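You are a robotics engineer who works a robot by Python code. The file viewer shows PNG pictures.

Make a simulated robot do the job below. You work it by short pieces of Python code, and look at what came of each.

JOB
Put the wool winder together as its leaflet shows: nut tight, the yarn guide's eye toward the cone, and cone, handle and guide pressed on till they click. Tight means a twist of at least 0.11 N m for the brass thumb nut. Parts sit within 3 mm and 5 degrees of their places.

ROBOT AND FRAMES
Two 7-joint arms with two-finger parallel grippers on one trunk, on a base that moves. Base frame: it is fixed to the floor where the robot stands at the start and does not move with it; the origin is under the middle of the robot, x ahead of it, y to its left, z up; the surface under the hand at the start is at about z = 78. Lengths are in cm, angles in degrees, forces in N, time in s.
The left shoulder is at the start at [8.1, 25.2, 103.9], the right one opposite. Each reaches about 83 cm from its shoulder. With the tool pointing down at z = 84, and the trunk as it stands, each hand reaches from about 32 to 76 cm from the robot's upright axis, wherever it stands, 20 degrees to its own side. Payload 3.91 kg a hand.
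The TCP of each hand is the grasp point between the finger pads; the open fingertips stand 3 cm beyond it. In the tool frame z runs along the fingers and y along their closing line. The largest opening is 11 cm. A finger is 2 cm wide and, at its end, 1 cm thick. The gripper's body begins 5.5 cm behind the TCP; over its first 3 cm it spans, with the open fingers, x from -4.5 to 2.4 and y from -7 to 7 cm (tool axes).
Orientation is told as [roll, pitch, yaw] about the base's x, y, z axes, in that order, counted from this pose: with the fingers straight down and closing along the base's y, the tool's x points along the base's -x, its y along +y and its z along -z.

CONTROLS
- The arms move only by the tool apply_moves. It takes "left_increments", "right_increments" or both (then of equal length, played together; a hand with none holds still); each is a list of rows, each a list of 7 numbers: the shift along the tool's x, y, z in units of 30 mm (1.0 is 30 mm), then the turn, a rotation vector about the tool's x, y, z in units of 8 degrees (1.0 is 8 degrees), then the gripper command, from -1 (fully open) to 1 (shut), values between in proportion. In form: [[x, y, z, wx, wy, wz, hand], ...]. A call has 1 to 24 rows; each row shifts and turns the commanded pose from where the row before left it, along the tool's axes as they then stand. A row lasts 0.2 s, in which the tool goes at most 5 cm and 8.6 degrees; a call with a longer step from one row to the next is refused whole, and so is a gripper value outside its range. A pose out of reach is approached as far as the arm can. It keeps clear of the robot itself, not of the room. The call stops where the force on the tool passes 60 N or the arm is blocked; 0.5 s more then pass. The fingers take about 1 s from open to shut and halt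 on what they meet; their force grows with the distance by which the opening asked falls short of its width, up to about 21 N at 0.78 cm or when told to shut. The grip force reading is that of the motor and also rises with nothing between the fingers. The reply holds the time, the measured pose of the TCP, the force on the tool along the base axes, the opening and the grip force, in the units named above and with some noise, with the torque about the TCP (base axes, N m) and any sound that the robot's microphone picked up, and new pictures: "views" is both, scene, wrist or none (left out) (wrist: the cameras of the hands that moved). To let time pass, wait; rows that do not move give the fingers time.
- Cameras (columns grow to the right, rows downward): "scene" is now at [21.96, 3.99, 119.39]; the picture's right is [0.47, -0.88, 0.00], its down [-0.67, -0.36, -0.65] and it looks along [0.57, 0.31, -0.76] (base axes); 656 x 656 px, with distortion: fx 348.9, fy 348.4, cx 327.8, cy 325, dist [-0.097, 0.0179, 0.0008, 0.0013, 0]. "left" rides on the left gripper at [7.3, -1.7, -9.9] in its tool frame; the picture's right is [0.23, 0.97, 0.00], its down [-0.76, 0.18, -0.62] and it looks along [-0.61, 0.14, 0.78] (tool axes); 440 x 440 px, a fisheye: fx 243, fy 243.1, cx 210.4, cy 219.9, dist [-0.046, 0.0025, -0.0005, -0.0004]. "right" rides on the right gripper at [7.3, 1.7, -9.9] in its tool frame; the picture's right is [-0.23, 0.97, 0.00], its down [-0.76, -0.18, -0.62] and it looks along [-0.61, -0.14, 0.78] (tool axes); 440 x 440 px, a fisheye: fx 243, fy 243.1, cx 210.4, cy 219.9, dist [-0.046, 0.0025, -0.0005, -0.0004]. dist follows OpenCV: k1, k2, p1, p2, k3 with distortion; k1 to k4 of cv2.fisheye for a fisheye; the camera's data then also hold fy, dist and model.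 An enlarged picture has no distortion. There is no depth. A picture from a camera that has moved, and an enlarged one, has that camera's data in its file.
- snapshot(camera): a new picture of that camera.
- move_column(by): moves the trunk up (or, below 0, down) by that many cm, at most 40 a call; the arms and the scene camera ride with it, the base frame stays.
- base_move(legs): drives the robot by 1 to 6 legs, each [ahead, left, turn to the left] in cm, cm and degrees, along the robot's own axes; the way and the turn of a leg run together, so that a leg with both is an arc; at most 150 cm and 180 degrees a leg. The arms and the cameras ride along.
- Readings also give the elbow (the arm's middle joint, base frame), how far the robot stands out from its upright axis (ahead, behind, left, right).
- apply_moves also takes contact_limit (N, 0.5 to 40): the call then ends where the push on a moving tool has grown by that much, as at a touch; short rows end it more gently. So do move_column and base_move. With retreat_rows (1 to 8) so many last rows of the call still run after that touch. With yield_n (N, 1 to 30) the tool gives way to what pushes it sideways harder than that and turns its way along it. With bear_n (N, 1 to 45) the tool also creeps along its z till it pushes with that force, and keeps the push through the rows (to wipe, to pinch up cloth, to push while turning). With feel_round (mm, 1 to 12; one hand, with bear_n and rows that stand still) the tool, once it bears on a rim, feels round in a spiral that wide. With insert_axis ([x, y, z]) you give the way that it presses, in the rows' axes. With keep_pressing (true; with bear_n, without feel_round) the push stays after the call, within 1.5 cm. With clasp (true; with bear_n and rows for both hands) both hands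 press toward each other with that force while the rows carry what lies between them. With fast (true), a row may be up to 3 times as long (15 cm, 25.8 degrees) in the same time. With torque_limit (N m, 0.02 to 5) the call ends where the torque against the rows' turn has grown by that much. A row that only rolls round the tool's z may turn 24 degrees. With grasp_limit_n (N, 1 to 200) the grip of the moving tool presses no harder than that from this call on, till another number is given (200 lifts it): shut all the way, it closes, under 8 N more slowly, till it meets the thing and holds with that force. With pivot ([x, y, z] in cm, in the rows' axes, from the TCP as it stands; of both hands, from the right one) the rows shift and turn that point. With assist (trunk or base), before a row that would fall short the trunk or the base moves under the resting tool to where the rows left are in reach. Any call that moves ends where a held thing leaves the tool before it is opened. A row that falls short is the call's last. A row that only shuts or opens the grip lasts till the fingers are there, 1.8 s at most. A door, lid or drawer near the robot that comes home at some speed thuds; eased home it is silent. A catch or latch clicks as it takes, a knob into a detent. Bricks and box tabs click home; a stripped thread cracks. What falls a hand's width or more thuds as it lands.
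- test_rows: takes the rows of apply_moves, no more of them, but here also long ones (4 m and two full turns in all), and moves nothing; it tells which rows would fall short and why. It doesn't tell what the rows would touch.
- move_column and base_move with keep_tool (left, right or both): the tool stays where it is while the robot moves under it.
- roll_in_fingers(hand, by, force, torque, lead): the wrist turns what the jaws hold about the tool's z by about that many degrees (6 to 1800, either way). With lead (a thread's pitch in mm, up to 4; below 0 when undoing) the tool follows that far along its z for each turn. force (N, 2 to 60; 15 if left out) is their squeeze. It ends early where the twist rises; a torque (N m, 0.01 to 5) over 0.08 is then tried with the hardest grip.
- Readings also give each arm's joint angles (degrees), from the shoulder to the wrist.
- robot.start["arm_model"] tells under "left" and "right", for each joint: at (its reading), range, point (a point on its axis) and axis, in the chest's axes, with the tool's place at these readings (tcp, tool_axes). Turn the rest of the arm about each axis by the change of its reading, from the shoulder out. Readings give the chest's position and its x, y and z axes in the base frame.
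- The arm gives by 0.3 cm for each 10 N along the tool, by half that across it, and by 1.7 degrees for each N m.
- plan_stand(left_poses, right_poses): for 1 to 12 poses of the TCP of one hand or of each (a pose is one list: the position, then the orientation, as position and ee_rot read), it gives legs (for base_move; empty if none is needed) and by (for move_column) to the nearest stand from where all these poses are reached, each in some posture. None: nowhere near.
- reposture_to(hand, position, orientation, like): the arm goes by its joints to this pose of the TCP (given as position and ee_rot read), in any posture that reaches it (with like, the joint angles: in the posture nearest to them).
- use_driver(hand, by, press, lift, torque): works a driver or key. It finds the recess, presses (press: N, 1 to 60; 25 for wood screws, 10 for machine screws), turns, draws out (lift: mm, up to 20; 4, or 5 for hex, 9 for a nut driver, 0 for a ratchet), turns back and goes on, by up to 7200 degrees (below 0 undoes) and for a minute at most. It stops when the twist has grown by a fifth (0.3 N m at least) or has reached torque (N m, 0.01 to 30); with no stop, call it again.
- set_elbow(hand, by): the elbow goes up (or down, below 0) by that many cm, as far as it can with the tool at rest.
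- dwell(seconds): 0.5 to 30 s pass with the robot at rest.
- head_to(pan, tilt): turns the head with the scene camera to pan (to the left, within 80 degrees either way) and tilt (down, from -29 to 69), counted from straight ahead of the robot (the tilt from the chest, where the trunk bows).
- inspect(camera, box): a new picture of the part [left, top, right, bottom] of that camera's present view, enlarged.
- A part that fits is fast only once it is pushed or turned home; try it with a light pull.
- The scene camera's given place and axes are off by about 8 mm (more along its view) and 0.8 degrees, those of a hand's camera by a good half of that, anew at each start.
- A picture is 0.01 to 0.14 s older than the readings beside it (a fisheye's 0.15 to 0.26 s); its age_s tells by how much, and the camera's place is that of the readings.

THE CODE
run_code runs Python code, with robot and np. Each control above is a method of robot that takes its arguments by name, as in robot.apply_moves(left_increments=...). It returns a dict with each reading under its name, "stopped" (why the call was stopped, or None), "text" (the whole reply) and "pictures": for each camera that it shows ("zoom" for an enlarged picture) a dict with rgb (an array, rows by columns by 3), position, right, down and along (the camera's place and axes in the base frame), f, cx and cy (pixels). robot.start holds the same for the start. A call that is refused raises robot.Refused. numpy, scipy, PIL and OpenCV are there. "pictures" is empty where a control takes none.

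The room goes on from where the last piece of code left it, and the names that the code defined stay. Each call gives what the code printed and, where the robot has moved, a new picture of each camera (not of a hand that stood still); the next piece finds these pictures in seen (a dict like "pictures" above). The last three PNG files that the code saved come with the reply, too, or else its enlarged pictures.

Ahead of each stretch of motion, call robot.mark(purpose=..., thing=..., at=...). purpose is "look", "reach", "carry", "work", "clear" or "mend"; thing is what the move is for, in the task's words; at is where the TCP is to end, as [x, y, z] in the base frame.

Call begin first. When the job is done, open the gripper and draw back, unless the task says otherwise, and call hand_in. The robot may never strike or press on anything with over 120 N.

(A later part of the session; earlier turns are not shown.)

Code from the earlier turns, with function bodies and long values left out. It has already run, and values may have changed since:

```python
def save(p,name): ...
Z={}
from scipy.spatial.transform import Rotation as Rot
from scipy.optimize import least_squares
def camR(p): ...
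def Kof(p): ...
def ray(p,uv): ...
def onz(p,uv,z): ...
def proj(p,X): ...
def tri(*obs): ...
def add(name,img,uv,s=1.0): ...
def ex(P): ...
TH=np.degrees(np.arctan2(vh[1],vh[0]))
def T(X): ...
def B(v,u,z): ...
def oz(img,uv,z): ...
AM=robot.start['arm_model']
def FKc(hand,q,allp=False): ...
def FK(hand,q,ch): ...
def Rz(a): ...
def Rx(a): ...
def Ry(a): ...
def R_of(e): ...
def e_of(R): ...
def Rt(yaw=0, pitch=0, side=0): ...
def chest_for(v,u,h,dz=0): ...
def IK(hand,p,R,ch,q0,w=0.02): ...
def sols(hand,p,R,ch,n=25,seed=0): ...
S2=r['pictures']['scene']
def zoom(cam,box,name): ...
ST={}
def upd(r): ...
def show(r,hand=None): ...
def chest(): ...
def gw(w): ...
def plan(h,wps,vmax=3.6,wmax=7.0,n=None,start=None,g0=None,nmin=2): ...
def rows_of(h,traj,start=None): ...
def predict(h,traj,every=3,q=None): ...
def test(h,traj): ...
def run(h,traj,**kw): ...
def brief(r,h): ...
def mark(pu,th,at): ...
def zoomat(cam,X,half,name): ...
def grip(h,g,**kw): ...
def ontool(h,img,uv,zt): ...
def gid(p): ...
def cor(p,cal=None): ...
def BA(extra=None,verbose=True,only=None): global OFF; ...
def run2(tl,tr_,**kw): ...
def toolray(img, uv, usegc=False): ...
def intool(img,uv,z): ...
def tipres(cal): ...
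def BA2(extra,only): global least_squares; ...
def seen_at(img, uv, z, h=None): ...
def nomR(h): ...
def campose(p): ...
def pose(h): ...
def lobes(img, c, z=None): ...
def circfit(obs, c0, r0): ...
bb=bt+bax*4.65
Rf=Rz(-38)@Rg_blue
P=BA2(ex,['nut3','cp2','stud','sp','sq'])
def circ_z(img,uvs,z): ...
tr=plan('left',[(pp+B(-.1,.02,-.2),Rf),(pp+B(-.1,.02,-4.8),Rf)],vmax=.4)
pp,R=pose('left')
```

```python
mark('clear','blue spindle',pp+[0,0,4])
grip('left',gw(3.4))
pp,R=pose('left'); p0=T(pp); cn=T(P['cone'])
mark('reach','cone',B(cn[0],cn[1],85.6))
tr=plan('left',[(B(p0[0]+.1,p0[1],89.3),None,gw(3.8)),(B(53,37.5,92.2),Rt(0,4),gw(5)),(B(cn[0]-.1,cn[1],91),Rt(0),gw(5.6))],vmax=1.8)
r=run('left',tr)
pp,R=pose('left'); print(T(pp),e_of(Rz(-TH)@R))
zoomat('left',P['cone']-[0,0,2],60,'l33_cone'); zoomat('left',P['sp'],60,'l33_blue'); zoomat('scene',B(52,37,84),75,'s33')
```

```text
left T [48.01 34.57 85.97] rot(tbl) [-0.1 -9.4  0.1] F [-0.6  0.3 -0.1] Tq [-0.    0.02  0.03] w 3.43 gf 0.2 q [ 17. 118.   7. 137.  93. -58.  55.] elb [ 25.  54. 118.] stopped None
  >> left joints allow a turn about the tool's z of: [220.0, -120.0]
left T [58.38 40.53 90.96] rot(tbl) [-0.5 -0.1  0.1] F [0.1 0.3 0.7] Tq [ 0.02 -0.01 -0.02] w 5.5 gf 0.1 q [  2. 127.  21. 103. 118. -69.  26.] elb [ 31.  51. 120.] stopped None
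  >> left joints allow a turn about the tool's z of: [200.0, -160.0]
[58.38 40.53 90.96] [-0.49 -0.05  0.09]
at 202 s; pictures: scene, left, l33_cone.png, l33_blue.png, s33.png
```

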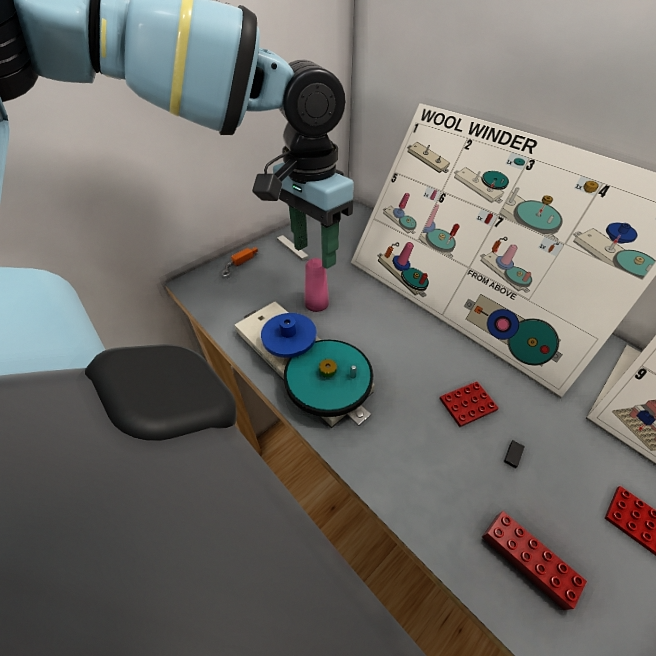

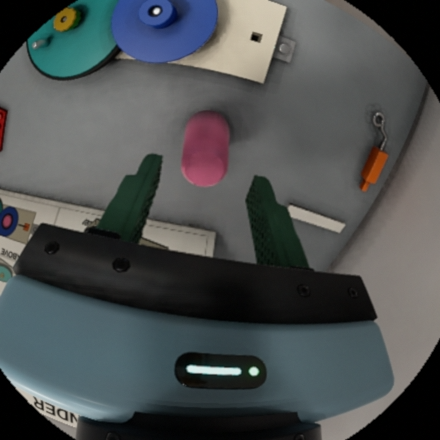

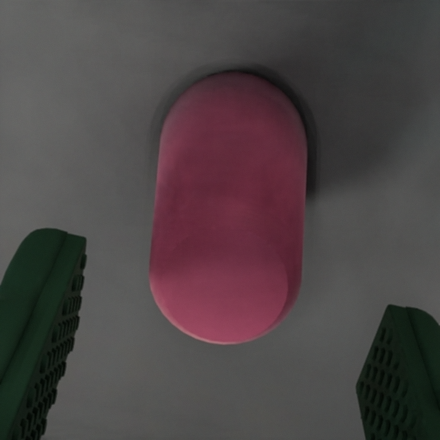

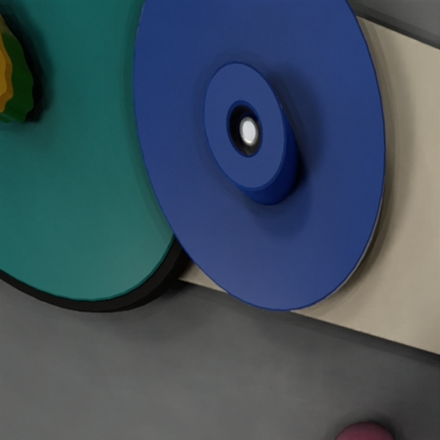

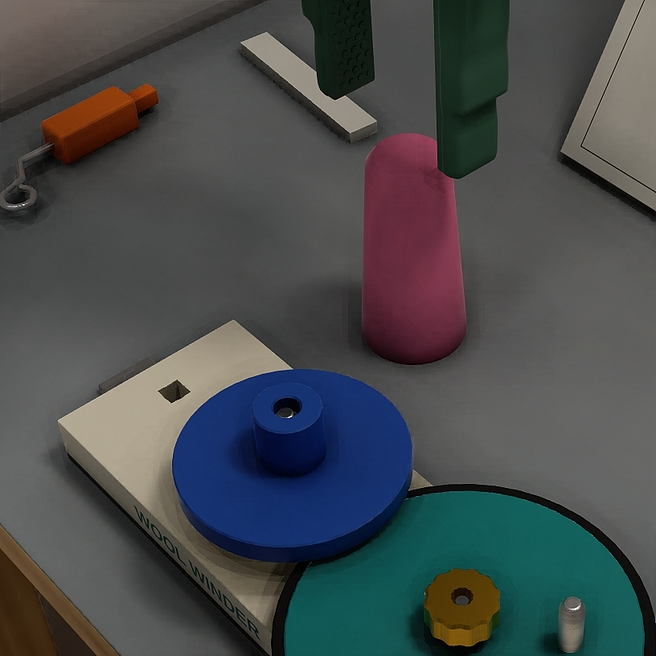

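```python
zoom('left',[335,100,425,200],'l33_guide'); zoom('left',[230,5,310,90],'l33_sq')
for n,img,uv in [('sp','l33_blue',(248.5,131)),('boss','l33_blue',(243.5,128)),('boss','s33',(287.5,407)),('sq','s33',(174.5,391.5)),('c3','s33',(234,320)),('c4','s33',(58,422)),('nut3','s33',(463,595)),('cp2','s33',(573,603.5))]: add(n,img,uv)
print(circ_z('l33_cone',[(155,280),(288,290),(222,343),(172,322),(272,324)],86.34))
print(circ_z('l33_cone',[(235,71),(161,130),(307,140),(180,94),(292,98)],77.8))
print(circ_z('s33',[(362,328),(467,328),(414,363),(377,353),(452,352)],77.8))
zoomat('scene',B(55,59,78.6),55,'s33_guide')
```

```text
(array([58.52, 40.34, 86.34]), np.float64(1.365))
(array([58.51, 40.38, 77.8 ]), np.float64(2.152))
(array([58.49, 40.3 , 77.8 ]), np.float64(2.134))
at 202 s; pictures: l33_guide.png, l33_sq.png, s33_guide.png
```

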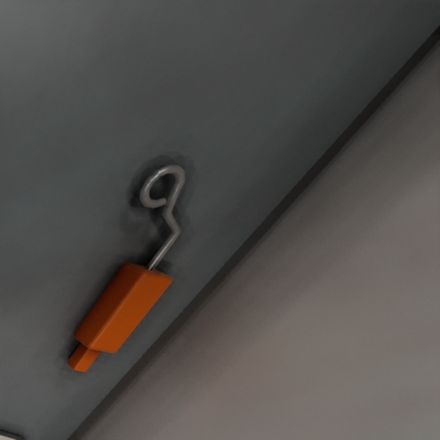

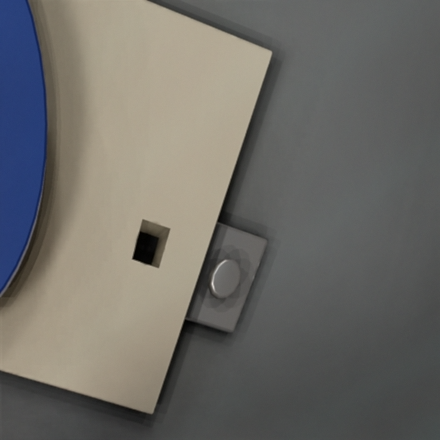

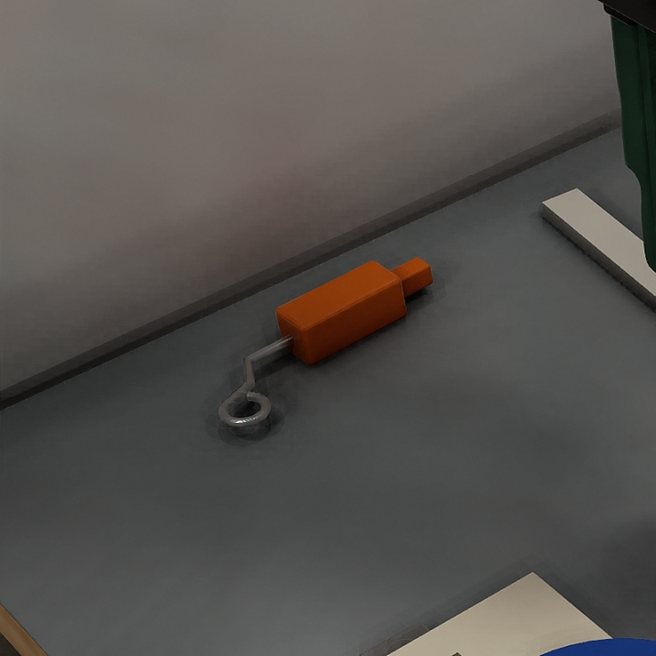

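```python
for n,img,uv in [('sq','l33_sq',(150.5,243.5)),('c4','l33_sq',(272,52)),('c3','l33_sq',(153,414)),('cone','l33_cone',(221.5,283))]: add(n,img,uv,2 if n=='cone' else 1)
P=BA2(ex,['boss','sp','sq','cone'])
C=seen_at('l33_cone',(221.5,283),P['cone'][2]); print(T(C))
tgt=B(58.52,40.35,85.6)
tr=plan('left',[(tgt,Rt(0),gw(5.2))],vmax=1.3)
r=run('left',tr)
pp,R=pose('left'); print(T(pp),e_of(Rz(-TH)@R))
zoomat('left',P['cone']-[0,0,2],70,'l34_cone'); zoomat('scene',P['cone']-[0,0,3],60,'s34')
```

```text
scene [ 0.43 -0.17  0.15  0.3  -0.3  -0.06] +- [0.08 0.12 0.12 0.11 0.09 0.08]
left [ 0.34  0.21  0.29 -0.15 -0.21 -0.23] +- [0.04 0.07 0.13 0.14 0.13 0.11]
right [-0.25 -0.09  0.03 -0.07  0.13 -0.34] +- [0.15 0.16 0.16 0.22 0.19 0.19]
   scene [-0.    0.    0.   -0.   -0.01 -0.  ]
   left [ 0.07  0.12 -0.03 -0.21  0.34  0.13]
   scene [-0.01 -0.   -0.    0.01 -0.02  0.01]
   left [-0.01  0.   -0.02  0.06 -0.05 -0.04]
boss [48.35 34.69 84.52] +- [0.05 0.07 0.15]
sp [48.3  34.75 84.18] +- [0.04 0.06 0.14]
sq [48.28 42.11 79.69] +- [0.05 0.06 0.14]
cone [58.51 40.29 86.32] +- [0.06 0.07 0.15]
rms 0.5848458079504896 [('stud', 's3_base', 1.7), ('c1', 's_base', 1.5), ('spb', 'l13_sp', 1.5), ('c4', 'l3_base', 1.5), ('spb', 'l18_sp', 1.3), ('tileC', 'l_left', 1.3)]
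[58.48 40.32 86.32]
left T [58.46 40.19 85.55] rot(tbl) [-0.1  0.3  0.1] F [0.3 0.6 0.7] Tq [ 0.01  0.06 -0.01] w 5.31 gf 0.1 q [ -5. 127.  20. 104. 114. -62.  28.] elb [ 33.  51. 118.] stopped None
  >> left joints allow a turn about the tool's z of: [200.0, -160.0]
[58.46 40.19 85.55] [-0.07  0.29  0.05]
at 204 s; pictures: scene, left, l34_cone.png, s34.png
```

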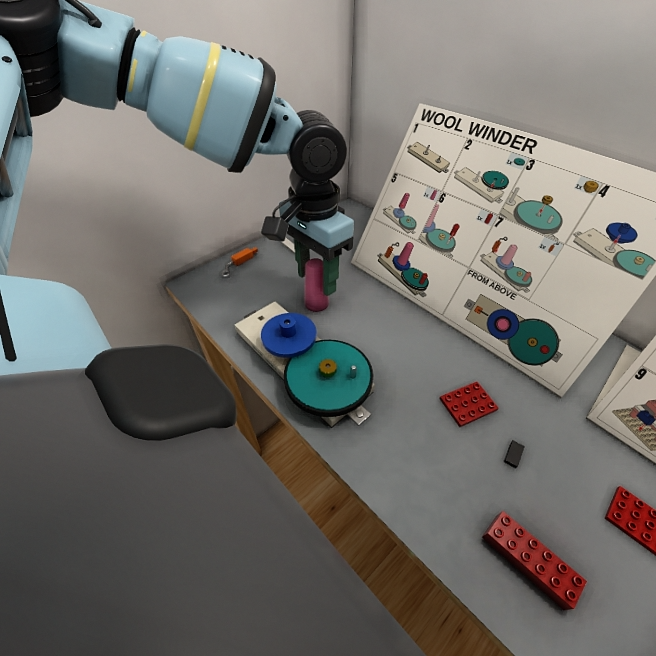

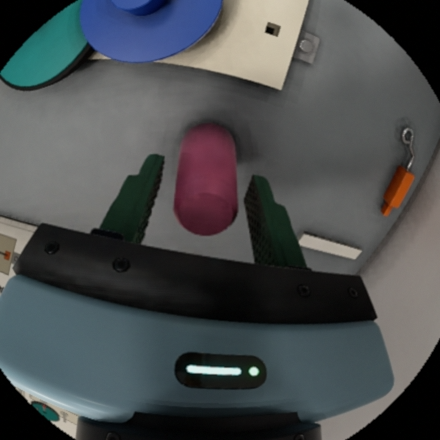

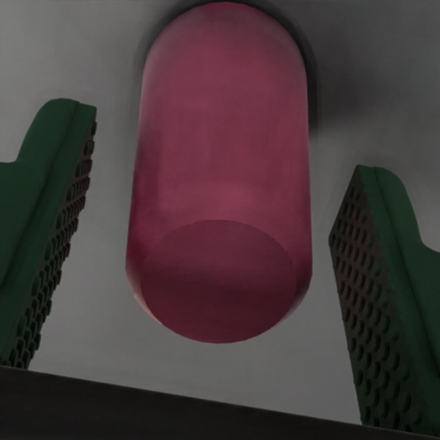

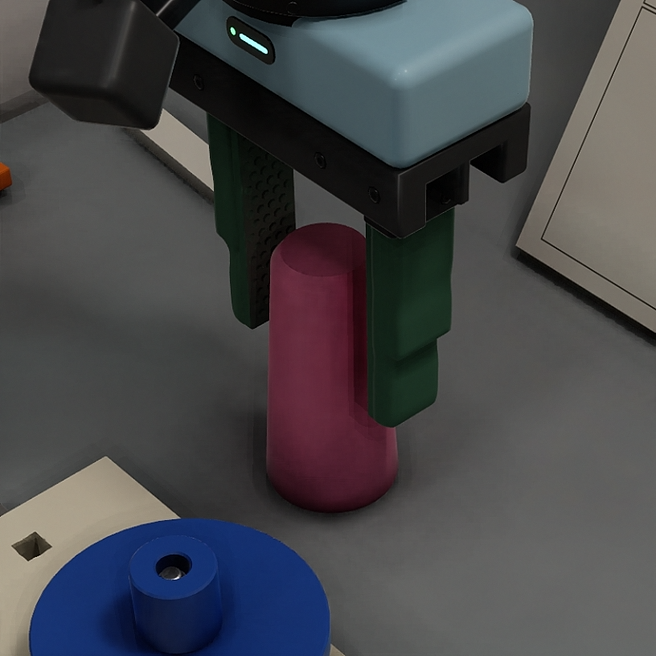

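```python
grip('left',1.)
pp,R=pose('left'); Rg_cone=R.copy(); zg=pp[2]; print(T(pp))
zoomat('left',pp+R@[0,0,2],75,'l35_cone')
bs=T(P['boss'])
mark('carry','cone',B(bs[0],bs[1],90.2))
p0=T(pp)
tr=plan('left',[(B(p0[0],p0[1],87),None),(B(p0[0]-1,p0[1]-.5,92.2),None)],vmax=1.2)
r=run('left',tr)
pp,R=pose('left'); print(T(pp),e_of(Rz(-TH)@R))
zoomat('left',pp+R@[0,0,2],75,'l36_cone'); zoomat('scene',pp+R@[0,0,4],60,'s36')
```

```text
left T [58.57 40.26 85.51] rot(tbl) [ 0.4  0.  -0.1] F [-0.8  1.2 -0.1] Tq [ 0.03 -0.   -0.01] w 3.55 gf 21.1 q [ -5. 127.  20. 105. 114. -61.  28.] elb [ 33.  51. 118.] stopped None
  >> left joints allow a turn about the tool's z of: [200.0, -160.0]
[58.57 40.26 85.51]
left T [57.6  39.78 92.37] rot(tbl) [ 0.3 -0.1 -0. ] F [ 0.5 -0.4  0. ] Tq [0.   0.   0.01] w 3.55 gf 20.9 q [  4. 127.  22. 106. 118. -70.  28.] elb [ 30.  51. 120.] stopped None
  >> left joints allow a turn about the tool's z of: [200.0, -160.0]
[57.6  39.78 92.37] [ 0.34 -0.07 -0.02]
at 207 s; pictures: scene, left, l35_cone.png, l36_cone.png, s36.png
```

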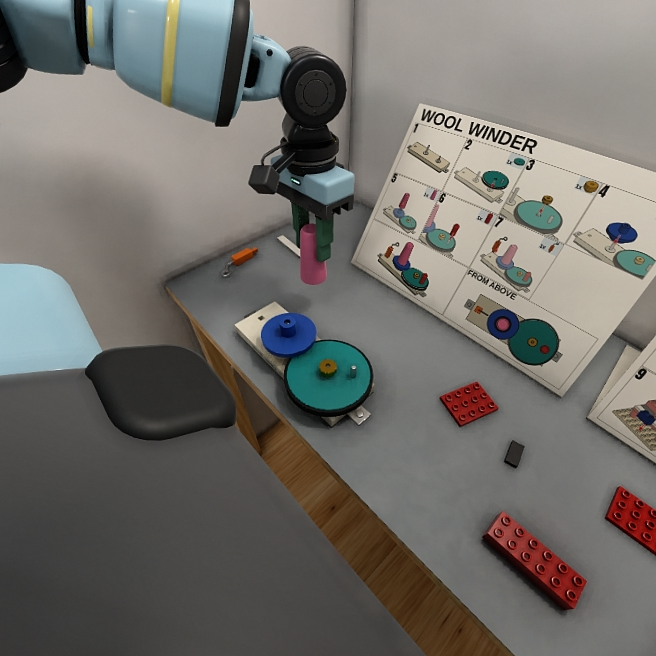

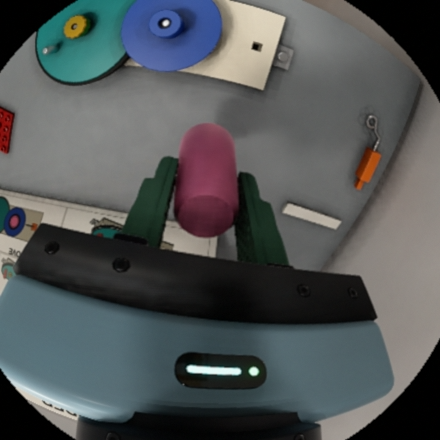

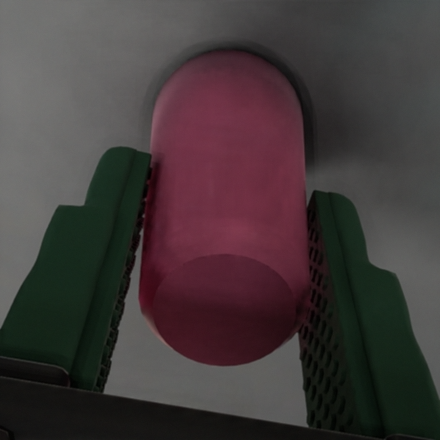

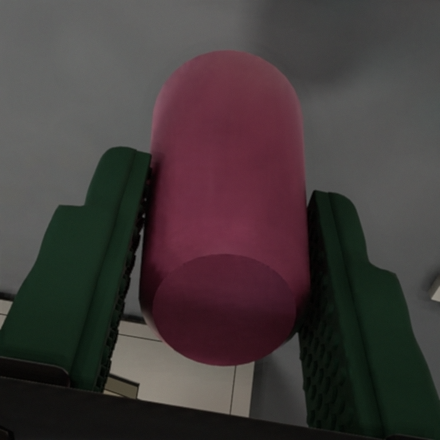

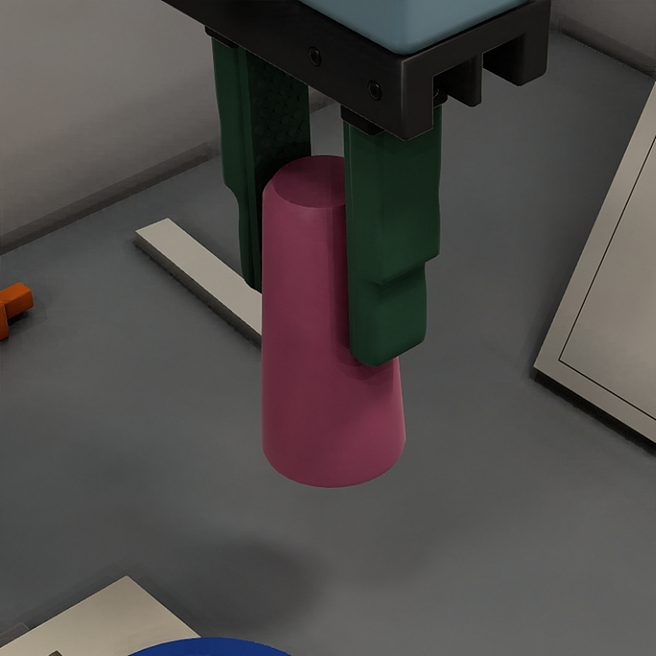

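```python
def circ_tool(img,uvs,z,r=None):
    X=np.array([intool(img,uv,z)[:2] for uv in uvs]); s=least_squares(lambda x:np.linalg.norm(X-x[:2],axis=1)-(x[2] if r is None else r),[*X.mean(0),1.5]); return np.r_[s.x[:2],z],round(s.x[2],3)
ct,_=circ_tool('l36_cone',[(153,310),(296,312),(224,254),(224,366)],-0.81); print(ct,_)
cb,_=circ_tool('l36_cone',[(226,50),(160,92),(295,97),(190,59),(265,62)],7.75,2.14); print(cb,_)
print(circ_z('s36',[(263,445),(406,440),(334,487),(285,475),(385,472)],pp[2]-7.75),T(pp+R@cb))
cbot=np.array([cb[0],cb[1],7.75])
Rf=Rt(0); Bs=(P['boss']*[1,1,2]+P['sp']*[1,1,0])/2
tgt=Bs+[0,0,.55]-Rf@cbot; tt=T(tgt); print(tt)
tr=plan('left',[(B(54,38,93.4),Rf),(B(tt[0]+.6,tt[1]+.3,93.4),Rf),(tgt,Rf)],vmax=1.8)
r=run('left',tr)
pp,R=pose('left'); print(T(pp),e_of(Rz(-TH)@R),T(pp+R@cbot))
zoom('left',[135,55,285,205],'l37'); zoom('left',[60,60,140,140],'l37_nut'); zoomat('scene',P['boss'],55,'s37')
```

```text
[ 0.05  0.08 -0.81] 1.293
[ 0.04 -0.02  7.75] 1.5
(array([57.54, 39.71, 84.62]), np.float64(2.112)) [57.57 39.8  84.62]
[48.36 34.75 92.82]
left T [48.56 34.78 92.86] rot(tbl) [ 0.   0.3 -0.2] F [-0.3  0.3 -0.5] Tq [-0.04 -0.01  0.02] w 3.55 gf 20.6 q [ 19. 123.  16. 127. 115. -71.  42.] elb [ 25.  53. 121.] stopped None
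  >> left joints allow a turn about the tool's z of: [220.0, -140.0]
[48.56 34.78 92.86] [ 0.02  0.31 -0.2 ] [48.48 34.76 85.11]
at 209 s; pictures: scene, left, l37.png, l37_nut.png, s37.png
```

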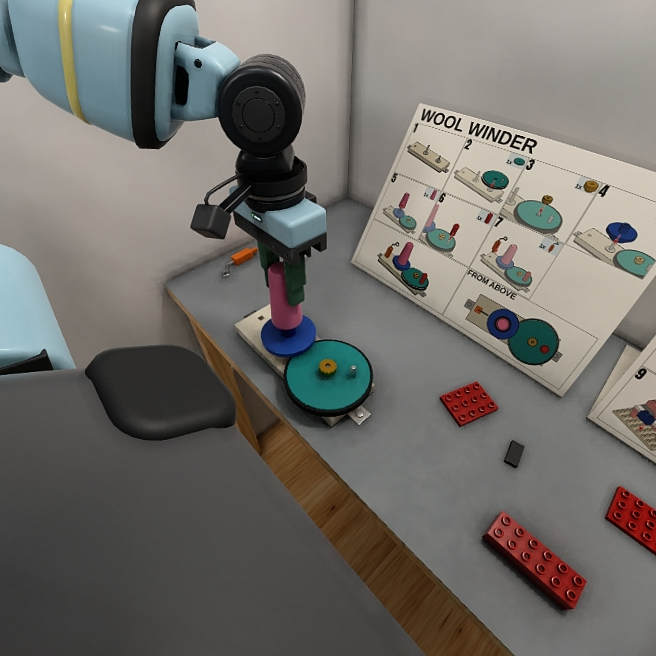

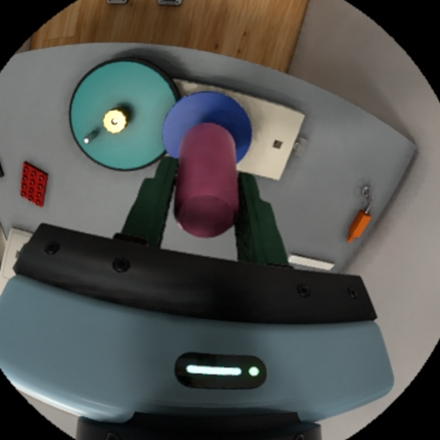

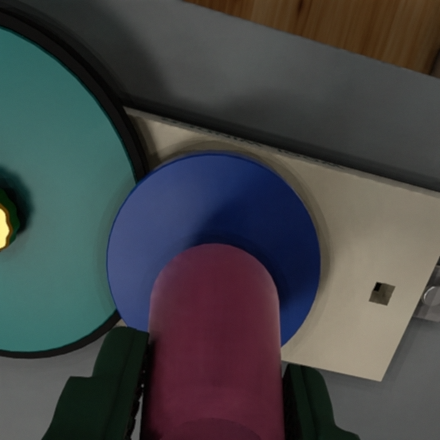

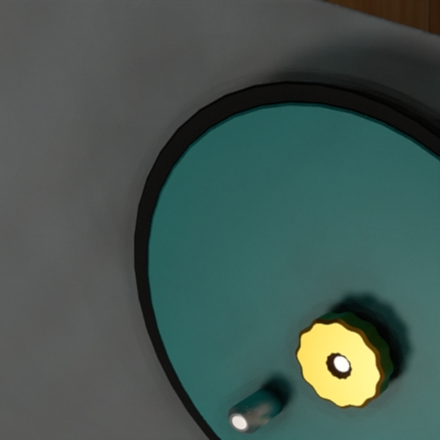

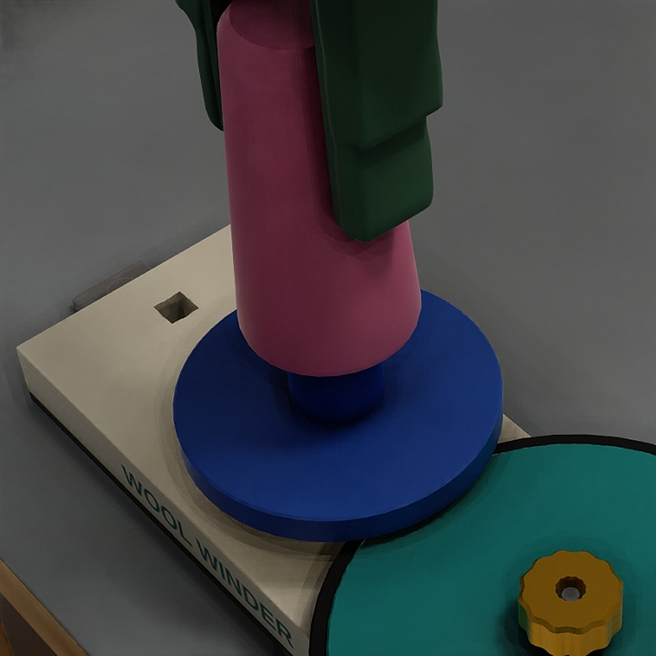

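```python
zf=P['boss'][2]-2.2
print('flange',circ_z('l37',[(107,255),(321,260),(214,153),(140,183),(292,186),(122,318),(295,335)],zf),circ_z('s37',[(174,403),(503,398),(340,519),(225,487),(455,485),(228,318),(430,296)],zf))
print('cone',circ_z('l37',[(214,243),(155,281),(274,285),(180,254),(250,256)],pp[2]-7.75),circ_z('s37',[(237,318),(422,312),(330,376),(265,359),(395,356)],pp[2]-7.75))
cb,_=circ_tool('l37',[(214,243),(155,281),(274,285),(180,254),(250,256)],7.75,2.12); ff,_=circ_tool('l37',[(107,255),(321,260),(214,153),(140,183),(292,186),(122,318),(295,335)],pp[2]-zf); print(cb,ff,_, T(R@(ff-cb)))
```

```text
flange (array([48.25, 34.69, 82.32]), np.float64(3.978)) (array([48.35, 34.6 , 82.32]), np.float64(3.954))
cone (array([48.48, 34.77, 85.11]), np.float64(2.14)) (array([48.45, 34.73, 85.11]), np.float64(2.165))
[ 0.07 -0.02  7.75] [ 0.26 -0.09 10.54] 3.98 [-0.2  -0.08 -2.79]
at 209 s; pictures: none, as the robot has not moved
```

```python
tr=plan('left',[(pp+B(-.17,-.1,-.3),Rf),(pp+B(-.17,-.1,-3.1),Rf)],vmax=.35)
r=run('left',tr,contact_limit=6)
pp,R=pose('left'); print(T(pp),e_of(Rz(-TH)@R),T(pp+R@cbot))
zoomat('scene',P['boss'],55,'s38')
```

```text
left T [48.35 34.62 92.44] rot(tbl) [-0.4 -0.1  0.4] F [ 0.1 -0.4  0.6] Tq [ 0.04 -0.03 -0.01] w 3.55 gf 20.8 q [ 19. 122.  15. 128. 115. -70.  43.] elb [ 25.  53. 121.] stopped stopped in row 5 (left hand): the force on the tool changed by as much as was asked; the commanded pose now lies on the row's line, as far along as the tool got
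  >> left joints allow a turn about the tool's z of: [220.0, -140.0]
  >> stopped in row 5 (left hand): the force on the tool changed by as much as was asked; the commanded pose now lies on the row's line, as far along as the tool got
[48.35 34.62 92.44] [-0.38 -0.13  0.36] [48.33 34.54 84.7 ]
at 210 s; pictures: scene, left, s38.png
```

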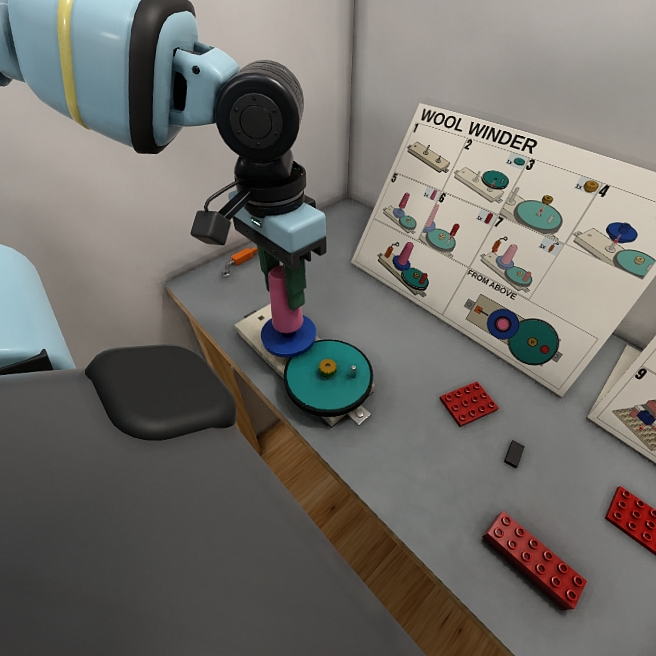

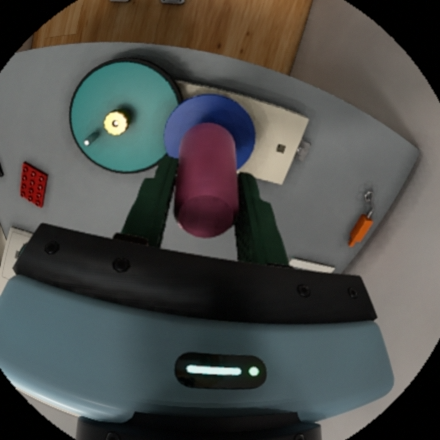

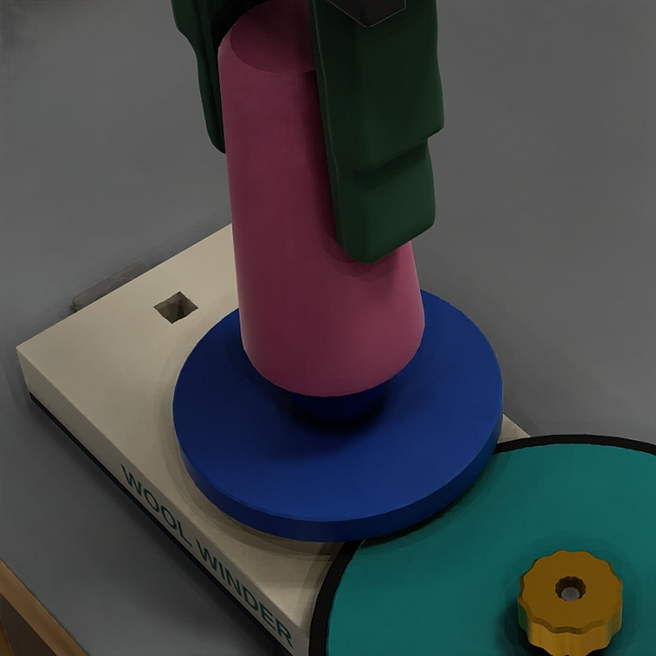

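```python
zoom('left',[135,55,285,205],'l38')
print(circ_z('s38',[(242,340),(425,332),(335,397),(270,380),(400,376)],pp[2]-7.75))
```

```text
(array([48.32, 34.46, 84.69]), np.float64(2.145))
at 210 s; pictures: l38.png
```

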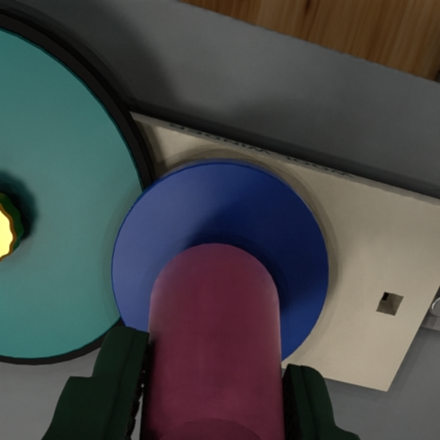

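```python
ff,_=circ_tool('l38',[(111,266),(329,268),(220,162),(146,191),(299,194),(122,320),(300,345)],pp[2]-zf); off=R@(ff-cb); print(T(off))
d=R.T@B(T(off)[0]*.7,max(.1,T(off)[1]),0)/3
r=upd(robot.apply_moves(left_increments=[[*map(float,d),0,0,0,1.]])); brief(r,'left')
mark('work','cone',B(bs[0],bs[1],90.1))
r=upd(robot.apply_moves(left_increments=[[0,0,0,0,0,0,1.]]*4,bear_n=18,feel_round=3)); brief(r,'left')
pp,R=pose('left'); print(T(pp),e_of(Rz(-TH)@R),T(pp+R@cbot))
zoomat('left',pp+R@[0,0,2],75,'l39_cone'); zoomat('scene',P['boss']+[0,0,1],60,'s39')
```

```text
[-0.04  0.16 -2.38]
left T [48.36 34.72 92.35] rot(tbl) [-0.4 -0.1  0.4] F [-0.3 -0.1 -0.3] Tq [-0.01  0.05  0.  ] w 3.55 gf 21.7 q [ 20. 122.  15. 128. 114. -70.  43.] elb [ 25.  53. 121.] stopped None
  >> left joints allow a turn about the tool's z of: [220.0, -140.0]
left T [48.49 34.63 90.2 ] rot(tbl) [ 0.2 -0.1  0.4] F [-0.8  0.3  2.5] Tq [-0.01  0.05 -0.01] w 3.55 gf 20.8 q [ 16. 122.  14. 129. 111. -67.  45.] elb [ 26.  53. 121.] stopped stopped in row 4 (left hand): it sank and bears again, or is held from two sides; the commanded pose is now the measured one
  >> left joints allow a turn about the tool's z of: [220.0, -140.0]
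  >> the left tool went since the first touch: [0.1, -0.06, -0.02]
  >> heard: snap
  >> stopped in row 4 (left hand): it sank and bears again, or is held from two sides; the commanded pose is now the measured one
[48.49 34.63 90.2 ] [ 0.22 -0.14  0.37] [48.47 34.63 82.45]
at 214 s; pictures: scene, left, l39_cone.png, s39.png
```

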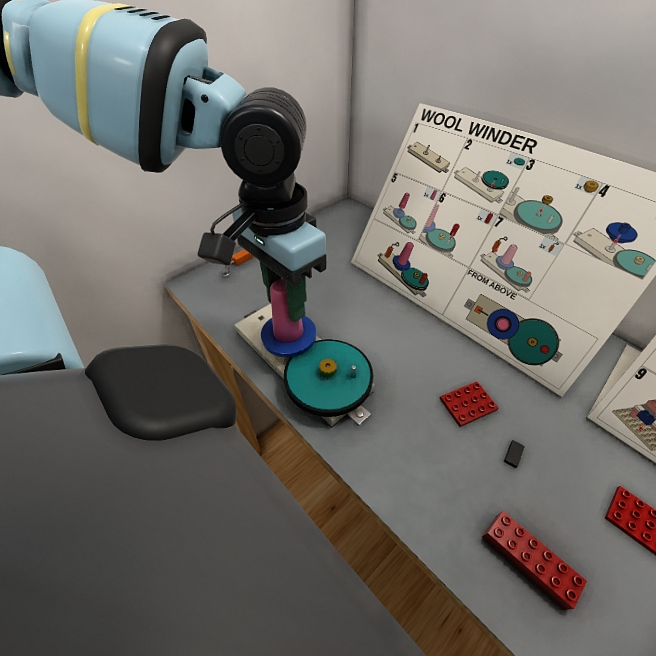

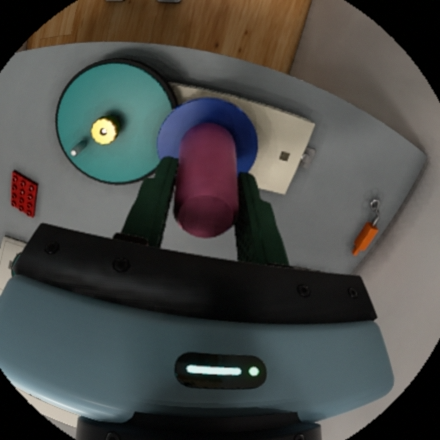

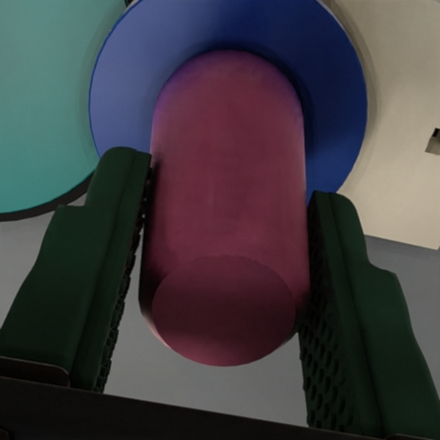

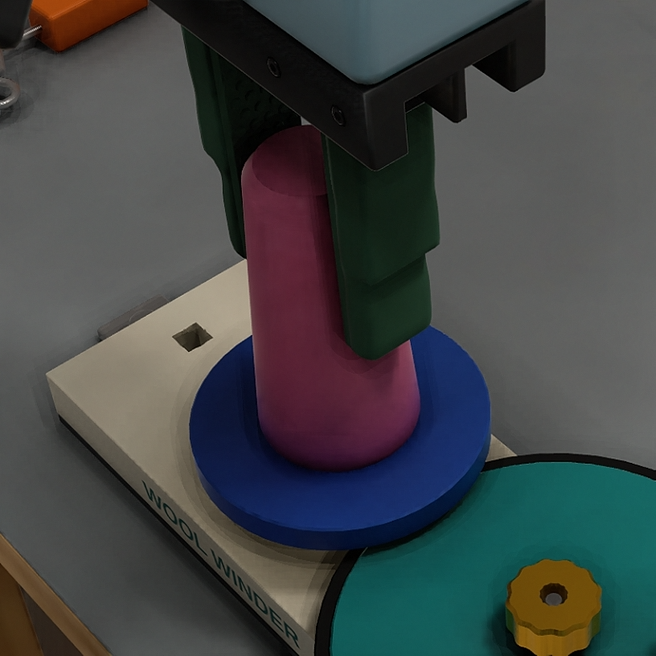

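```python
hd=T(P['handle']); cp=T(P['cp2']); print(hd,cp,ST['right_joint angles'],T(np.array(ST['right_elbow'])))
ch=chest(); qR=np.array(ST['right_joint angles'])
for pit in (0,8,12,16):
    for pos in (cp,[48.3,22.95]):
        Rr=Rt(55,pit); p_=B(pos[0],pos[1],85.6); q,e=IK('right',p_,Rr,ch,np.array([125,-15,-88,70,90,-85,35.]),0.005); print(pit,q.round(),round(e,2),T(FK('right',q,ch)[2][3]).round())
for yaw in (0,-40):
  Rr=Rt(yaw,12)
  for q0 in ([116,63,-71,106,90,-102,41],[150,50,-115,106,110,-80,45],[165,35,-135,106,125,-60,45]):
    for z in (90,82.6):
        q,e=IK('right',B(hd[0],hd[1],z),Rr,ch,np.array(q0,float),0.01); print(yaw,z,q.round(),round(e,2),T(FK('right',q,ch)[2][3]).round())
```

```text
[ 58.63 -36.4   82.13] [50.37 23.65 83.07] [146.8, 32.5, -80.4, 101.0, 114.2, -106.9, 73.4] [ 43.96 -40.95 115.72]
0 [125. -23. -90.  66.  91. -86.  34.] 6.2 [ 46. -10. 104.]
0 [125. -23. -90.  70.  91. -87.  37.] 4.33 [ 46. -10. 105.]
8 [125. -23. -90.  69.  87. -83.  36.] 1.3 [ 46. -10. 104.]
8 [125. -23. -90.  73.  87. -84.  40.] 0.0 [ 47. -10. 105.]
12 [125. -22. -90.  72.  84. -80.  39.] 0.0 [ 47. -10. 104.]
12 [125. -21. -90.  77.  83. -81.  43.] 0.0 [ 47. -11. 104.]
16 [125. -20. -91.  76.  81. -77.  42.] 0.0 [ 47. -12. 104.]
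16 [125. -19. -91.  82.  80. -78.  46.] 0.0 [ 47. -12. 104.]
0 90 [114.  69. -70. 114.  83. -93.  44.] 0.0 [ 31. -55. 102.]
0 82.6 [107.  69. -74. 115.  76. -84.  44.] 0.0 [ 31. -56. 100.]
0 90 [ 154.   68. -118.  114.   92.  -78.   44.] 0.0 [ 30. -55. 110.]
0 82.6 [ 146.   67. -122.  115.   84.  -68.   47.] 0.01 [ 31. -55. 108.]
0 90 [ 170.   62. -138.  114.   98.  -68.   44.] 0.01 [ 30. -54. 115.]
0 82.6 [ 165.   59. -147.  115.   91.  -56.   48.] 0.01 [ 32. -53. 114.]
-40 90 [ 115.   64.  -71.  114.   79. -102.   86.] 0.01 [ 33. -54. 102.]
-40 82.6 [107.  65. -74. 114.  72. -93.  87.] 0.01 [ 33. -54. 100.]
-40 90 [ 155.   63. -120.  114.   90.  -83.   88.] 0.01 [ 32. -54. 112.]
-40 82.6 [ 146.   63. -122.  114.   82.  -75.   91.] 0.01 [ 33. -54. 109.]
-40 90 [ 170.   56. -140.  114.   96.  -72.   87.] 0.01 [ 32. -52. 117.]
-40 82.6 [ 164.   53. -147.  114.   90.  -61.   92.] 0.01 [ 34. -51. 116.]
at 214 s; pictures: none, as the robot has not moved
```

```python
for uv in [(312,353),(340,379),(409,437),(414,442),(436,423),(488,463)]: print(uv,T(onz(cor(S2),uv,0)))
print('table corner',T(onz(cor(S2),(418,255),77.9)),T(onz(cor(S2),(255,158),77.9)))
def bestelbow(p_,Rr,q0):
    rg=np.array(AM['right']['range'])+np.array([4,-4]); 
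    def f(q):
        t,R_,pts,_=FK('right',q,ch); return np.r_[(t-p_)*5,2*np.degrees(Rot.from_matrix(R_@Rr.T).as_rotvec()),0.05*(T(pts[3])[1]+30)]
    s=least_squares(f,np.clip(q0,rg[:,0]+1,rg[:,1]-1),bounds=(rg[:,0],rg[:,1])); return s.x.round(),T(FK('right',s.x,ch)[2][3]).round(1),round(np.linalg.norm(s.fun[:6]),2)
for yaw,pit in [(0,0),(0,-12),(-60,12),(-90,12),(-120,12),(90,-12),(45,-12)]:
    print(yaw,pit,*bestelbow(B(hd[0],hd[1],82.6),Rt(yaw,pit),np.array([160,45,-135,106,105,-60,45-yaw],float)))
for yaw,pit in [(0,12),(0,25),(0,35),(-30,30)]:
    print('low',yaw,pit,*bestelbow(B(hd[0],hd[1],82.6),Rt(yaw,pit),np.array([90,50,-45,115,65,-105,45-yaw],float)))
```

```text
(312, 353) [ 76.7 -59.    0. ]
(340, 379) [ 60.65 -58.51   0.  ]
(409, 437) [ 27.98 -59.06   0.  ]
(414, 442) [ 25.66 -58.87   0.  ]
(436, 423) [ 24.19 -69.85   0.  ]
(488, 463) [  3.11 -70.54   0.  ]
table corner [ 40.5  -54.37  77.9 ] [ 88.3  -55.36  77.9 ]
0 0 [ 160.   54. -143.  106.  105.  -64.   38.] [ 34.8 -51.4 114.2] 0.01
0 -12 [ 157.   48. -143.   96.  118.  -73.   30.] [ 37.8 -49.  114.5] 0.01
-60 12 [ 161.   52. -143.  112.   91.  -66.  111.] [ 35.4 -50.7 114.9] 0.01
-90 12 [ 160.   48. -143.  108.   97.  -70.  138.] [ 37.  -49.3 115.4] 0.01
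-120 12 [ 158.   46. -143.  103.  105.  -72.  162.] [ 38.  -48.4 115.4] 0.01
90 -12 [ 160.   48. -143.  108.   97.  -70.  -42.] [ 37.  -49.3 115.4] 0.01
45 -12 [ 158.   46. -143.  101.  109.  -73.   -6.] [ 38.2 -48.3 115.3] 0.01
low 0 12 [  67.   49.  -19.  115.   58. -111.   33.] [ 31.3 -50.1  86.5] 0.01
low 0 25 [  55.   37.   -2.  123.   40. -111.   22.] [ 28.9 -45.5  79.9] 0.02
low 0 35 [  50.   18.   12.  129.   23. -111.    2.] [ 28.2 -36.4  74.2] 0.01
low -30 30 [  61.   46.  -19.  126.   32. -111.   61.] [ 29.8 -48.8  83.8] 0.02
at 214 s; pictures: none, as the robot has not moved
```

```python
def boxfit(obs,x0):
    def corner(x,s):
        v,u,z,a,L,w,h=x; ca,sa=np.cos(np.radians(a)),np.sin(np.radians(a))
        return B(v+s[0]*L/2*ca-s[1]*w/2*sa,u+s[0]*L/2*sa+s[1]*w/2*ca,z+s[2]*h/2)
    def f(x): return np.concatenate([(proj(cor(Z[i]),corner(x,s))[0]-uv) for i,s,uv in obs])
    r=least_squares(f,x0); return r.x,np.abs(r.fun).max()
gobs=[('s33_guide',(-1,1,1),(276,308)),('s33_guide',(-1,-1,1),(304,330)),('s33_guide',(1,-1,1),(403,279)),('s33_guide',(1,1,1),(373,260)),('s33_guide',(-1,-1,-1),(312,365)),('s33_guide',(1,-1,-1),(407,314)),
('l33_guide',(-1,1,1),(174,277)),('l33_guide',(1,1,1),(116,354)),('l33_guide',(1,-1,1),(86,349)),('l33_guide',(-1,-1,-1),(123,263)),('l33_guide',(1,-1,-1),(74,337)),
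('l3_corner',(-1,-1,1),(209,177)),('l3_corner',(-1,1,1),(234,180)),('l3_corner',(1,1,1),(218,233)),('l3_corner',(1,-1,1),(197,230))]
gx,e=boxfit(gobs,[55.8,59.7,78.6,2,4.2,1.6,1.6]); print('body',gx,e)
pobs=[('s33_guide',(1,1,1),(417,257)),('s33_guide',(1,-1,1),(431,264)),('s33_guide',(1,-1,-1),(433,284)),('l33_guide',(1,1,1),(85,373)),('l33_guide',(1,-1,-1),(67,363))]
def pf(x): 
    return np.concatenate([(proj(cor(Z[i]),B(x[0],x[1]+s[1]*x[3]/2,x[2]+s[2]*x[3]/2))[0]-uv) for i,s,uv in pobs])
print('peg end',least_squares(pf,[59.5,59.8,78.6,.9]).x)
print('wire bend',T(tri((cor(Z['s33_guide']),(248,358)),(cor(Z['l33_guide']),(178,232)))[0]),'eye',T(tri((cor(Z['s33_guide']),(245,410)),(cor(Z['l33_guide']),(162,186)))[0]))
print('socket',[T(onz(cor(Z['l33_sq']),uv,P['sq'][2])) for uv in [(142,219),(170,228),(159,268),(132,259)]])
```

```text
body [55.95 60.01 78.56  3.56  4.13  1.68  1.43] 2.6289237678655866
peg end [59.51 60.23 78.51  0.76]
wire bend [52.06 59.69 78.73] eye [50.65 57.65 78.48]
socket [array([47.85, 41.66, 79.69]), array([47.84, 42.53, 79.69]), array([48.72, 42.56, 79.69]), array([48.72, 41.68, 79.69])]
at 214 s; pictures: none, as the robot has not moved
```

```python
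Rh=Rt(-100,15); hov=B(hd[0],hd[1],80.6)-Rh[:,2]*3.0+[0,0,6.5]
qh,el,e=bestelbow(hov,Rh,np.array([160,48,-140,106,100,-70,145.])); print(T(hov),qh,el,e)
for s in np.linspace(0,1,7):
    q=qR+(qh-qR)*s; t,R_,pts,_=FK('right',q,ch); print(round(s,2),T(t).round(1),'elb',T(pts[3]).round(1),'wrist',T(pts[5]).round(),e_of(Rz(-TH)@R_).round())
Rgd=Rt(3.5,45); gtip=B(55.9,56.7,78.55); gT=gtip-Rgd[:,2]*3.3
pp,R=pose('left'); p0=T(pp); ghov=gT+B(-2.5,-2.5,7)
trL=plan('left',[(B(p0[0],p0[1],95.2),None,gw(5)),(B(49.5,43,96),Rt(1,14),gw(7)),(ghov,Rgd,gw(9.6))],g0=gw(5),vmax=3)
q=predict('left',trL,2)
tr2=plan('left',[(gT,Rgd)],start=trL[-1][:2]); q=predict('left',tr2,4,q)
Rpl=Rz(TH)@Ry(90)@Rz(-TH)@Rt(0,45); print(e_of(Rz(-TH)@Rpl))
pT=B(48.3,42.1,81.8)-Rpl[:,2]*3.3
tr3=plan('left',[(gT+B(0,-1,8),Rgd),(B(52,50,94),Rt(0,0)),(pT+B(0,2,8),Rpl),(pT,Rpl)],start=(gT,Rgd)); q=predict('left',tr3,3,q)
```

```text
[ 58.76 -35.63  90.  ] [ 166.   46. -139.  106.  105.  -81.  145.] [ 36.2 -48.2 118.4] 0.01
0.0 [ 54.8 -14.  106.8] elb [ 43.7 -41.  115.7] wrist [ 55. -14. 126.] [ 0. -0. -0.]
0.17 [ 56.4 -16.2 103.9] elb [ 42.7 -42.1 116.5] wrist [ 56. -15. 123.] [ -3.  -1. -17.]
0.33 [ 57.8 -19.1 101.1] elb [ 41.6 -43.3 117.1] wrist [ 58. -17. 120.] [ -5.  -4. -34.]
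0.5 [ 58.9 -22.6  98.3] elb [ 40.4 -44.5 117.7] wrist [ 59. -20. 117.] [ -5.  -7. -50.]
0.67 [ 59.4 -26.6  95.5] elb [ 39.1 -45.7 118.1] wrist [ 60. -23. 114.] [ -5. -10. -67.]
0.83 [ 59.4 -30.9  92.8] elb [ 37.7 -46.9 118.3] wrist [ 60. -27. 111.] [ -3. -13. -84.]
1.0 [ 58.7 -35.4  90.2] elb [ 36.3 -48.1 118.5] wrist [ 60. -31. 109.] [   0.  -15. -100.]
1 [48.5 34.6 92.8] [ 19. 123.  16. 128. 115. -70.  43.] elbow [ 25.  53. 121.] 0.01
3 [48.9 37.8 95.8] [ 30. 117.  11. 126. 113. -75.  39.] elbow [ 22.  54. 119.] 0.02
5 [49.6 43.4 96. ] [ 52. 113. -11. 126. 105. -72.  32.] elbow [ 17.  56. 116.] 0.06
7 [50.3 48.6 93.9] [ 66. 118. -35. 126.  98. -51.  26.] elbow [ 12.  55. 117.] 0.04
9 [50.8 52.5 90. ] [ 71. 120. -54. 126.  83. -30.  30.] elbow [ 10.  55. 116.] 0.05
11 [51.1 54.1 87.9] [ 75. 118. -63. 125.  69. -22.  37.] elbow [ 10.  56. 115.] 0.03
3 [53.4 56.4 81.4] [ 76. 108. -70. 116.  59. -19.  41.] elbow [ 13.  58. 110.] 0.02
4 [53.6 56.6 80.9] [ 76. 108. -71. 115.  58. -18.  42.] elbow [ 14.  58. 110.] 0.0
[-0. 45. -0.]
2 [53.6 55.8 87.7] [ 74. 114. -61. 119.  75. -24.  30.] elbow [ 12.  57. 113.] 0.05
5 [53.  53.  92.6] [ 71. 110. -40. 116.  95. -56.  19.] elbow [ 14.  57. 113.] 0.03
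8 [52.2 50.8 93.9] [ 41. 104.  -2. 108. 102. -83.  18.] elbow [ 20.  57. 112.] 0.14
11 [51.6 48.5 93.9] [ 13. 120.  12.  99. 120. -89.  14.] elbow [ 26.  54. 119.] 0.02
14 [50.9 46.3 93.3] [  -3.  130.   16.   90.  131. -100.   11.] elbow [ 33.  50. 120.] 0.01
17 [50.6 42.7 87.3] [-17. 136.  19.  89. 136. -98.  13.] elbow [ 38.  47. 117.] 0.0
19 [50.6 42.1 84.1] [-21. 136.  19.  88. 136. -95.  13.] elbow [ 40.  47. 116.] 0.0
at 214 s; pictures: none, as the robot has not moved
```

```python
def swivel(h,p_,Rr,q0,ch,dirn,n=12,step=8):
    q,e=IK(h,p_,Rr,ch,np.array(q0,float),0.002); out=[]; prev=None
    for i in range(n):
        t,R_,pts,ax=FK(h,q,ch); J=np.vstack([np.cross(ax,t-pts).T/30,ax.T]); nv=np.linalg.svd(J)[2][-1]
        if prev is None:
            dz=FK(h,q+nv,ch)[2][3][2]-pts[3][2]; nv*=np.sign(dz)*dirn
        else: nv*=np.sign(nv@prev)
        prev=nv; print('  ',q.round(),T(pts[3]).round(1),round(e,2)); q,e=IK(h,p_,Rr,ch,q+nv*step*2,0.002)
print('grasp'); swivel('left',gT,Rgd,[76,108,-71,115,58,-18,42],ch,1,9)
print('hover'); swivel('left',ghov,Rgd,[75,118,-63,125,69,-22,37],ch,1,8)
```

```text
grasp
   [ 76. 108. -71. 115.  58. -18.  42.] [ 13.5  57.7 109.8] 0.0
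   [ 65. 109. -64. 115.  53. -15.  49.] [ 14.5  57.4 111.4] 0.0
   [ 57. 110. -58. 115.  46. -13.  58.] [ 15.5  57.1 112.8] 0.0
   [ 51. 112. -54. 115.  37. -11.  69.] [ 16.3  56.8 113.9] 0.0
   [ 46. 113. -52. 115.  27. -10.  80.] [ 17.1  56.5 114.8] 0.0
   [ 43. 114. -50. 115.  17.  -9.  91.] [ 17.7  56.3 115.5] 0.0
   [ 40. 116. -48. 115.   7.  -8. 103.] [ 18.3  56.  116.1] 0.0
   [ 37. 117. -47. 115.  -4.  -8. 115.] [ 18.9  55.8 116.7] 0.0
   [ 35. 118. -46. 115. -14.  -9. 126.] [ 19.5  55.5 117.3] 0.0
hover
   [ 75. 118. -63. 125.  69. -22.  37.] [  9.9  55.7 114.6] 0.0
   [ 65. 121. -58. 125.  65. -17.  44.] [ 11.3  55.  117.3] 0.0
   [ 58. 124. -54. 125.  58. -12.  54.] [ 12.6  54.2 119.3] 0.0
   [ 53. 125. -53. 125.  49.  -9.  65.] [ 13.6  53.6 120.6] 0.0
   [ 50. 127. -52. 125.  38.  -8.  77.] [ 14.3  53.1 121.5] 0.0
   [ 48. 128. -51. 125.  28.  -7.  88.] [ 14.9  52.8 122.1] 0.0
   [ 46. 129. -50. 125.  17.  -6. 100.] [ 15.3  52.5 122.6] 0.0
   [ 45. 129. -50. 125.   6.  -6. 111.] [ 15.7  52.2 123. ] 0.0
at 214 s; pictures: none, as the robot has not moved
```

```python
mark('clear','cone',B(51,44,97))
grip('left',gw(5))
pp,R=pose('left'); p0=T(pp)
trL=plan('left',[(B(p0[0],p0[1],95.2),None,gw(5.2)),(B(49.3,38,96.8),None,gw(6.5)),(B(51,44,97),Rt(0,4),gw(8))],vmax=2.2)
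r=run('left',trL)
mark('reach','handle',hov-[0,0,6.5])
r=upd(robot.reposture_to(hand='right',position=list(map(float,hov)),orientation=list(map(float,e_of(Rh))),like=list(map(float,qh)))); brief(r,'right'); print(ST['stands out'])
pp,R=pose('right'); print(T(pp),e_of(Rz(-TH)@R))
zoomat('right',P['handle']-[0,0,2],55,'r40_h'); zoomat('scene',B(48,30,84),85,'s40'); zoomat('left',P['cp2'],60,'l40')
```

```text
left T [48.47 34.82 89.98] rot(tbl) [ 0.3 -0.1  0.3] F [0.3 0.5 0. ] Tq [-0.01 -0.03 -0.02] w 4.97 gf 0.0 q [ 16. 122.  14. 129. 111. -67.  45.] elb [ 26.  53. 120.] stopped None
  >> left joints allow a turn about the tool's z of: [220.0, -140.0]
left T [50.97 43.97 97.44] rot(tbl) [-0.  -3.7  0.3] F [ 0.  -0.2 -0.7] Tq [ 0.01 -0.01  0.03] w 7.96 gf 0.1 q [ 32. 114.   9. 115. 112. -83.  27.] elb [ 21.  55. 117.] stopped None
  >> left joints allow a turn about the tool's z of: [200.0, -160.0]
right T [ 58.73 -35.52  89.92] rot(tbl) [   0.1  -15.  -100.2] F [ 0.1 -0.1 -0.5] Tq [ 0.    0.03 -0.02] w 6.01 gf 0.0 q [ 158.   51. -127.  106.   99.  -88.  146.] elb [ 36. -50. 115.] stopped None
[56.5, 31.6, 63.3, 57.6]
[ 58.73 -35.52  89.92] [   0.15  -14.97 -100.19]
at 219 s; pictures: scene, right, left, r40_h.png, s40.png, l40.png
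```

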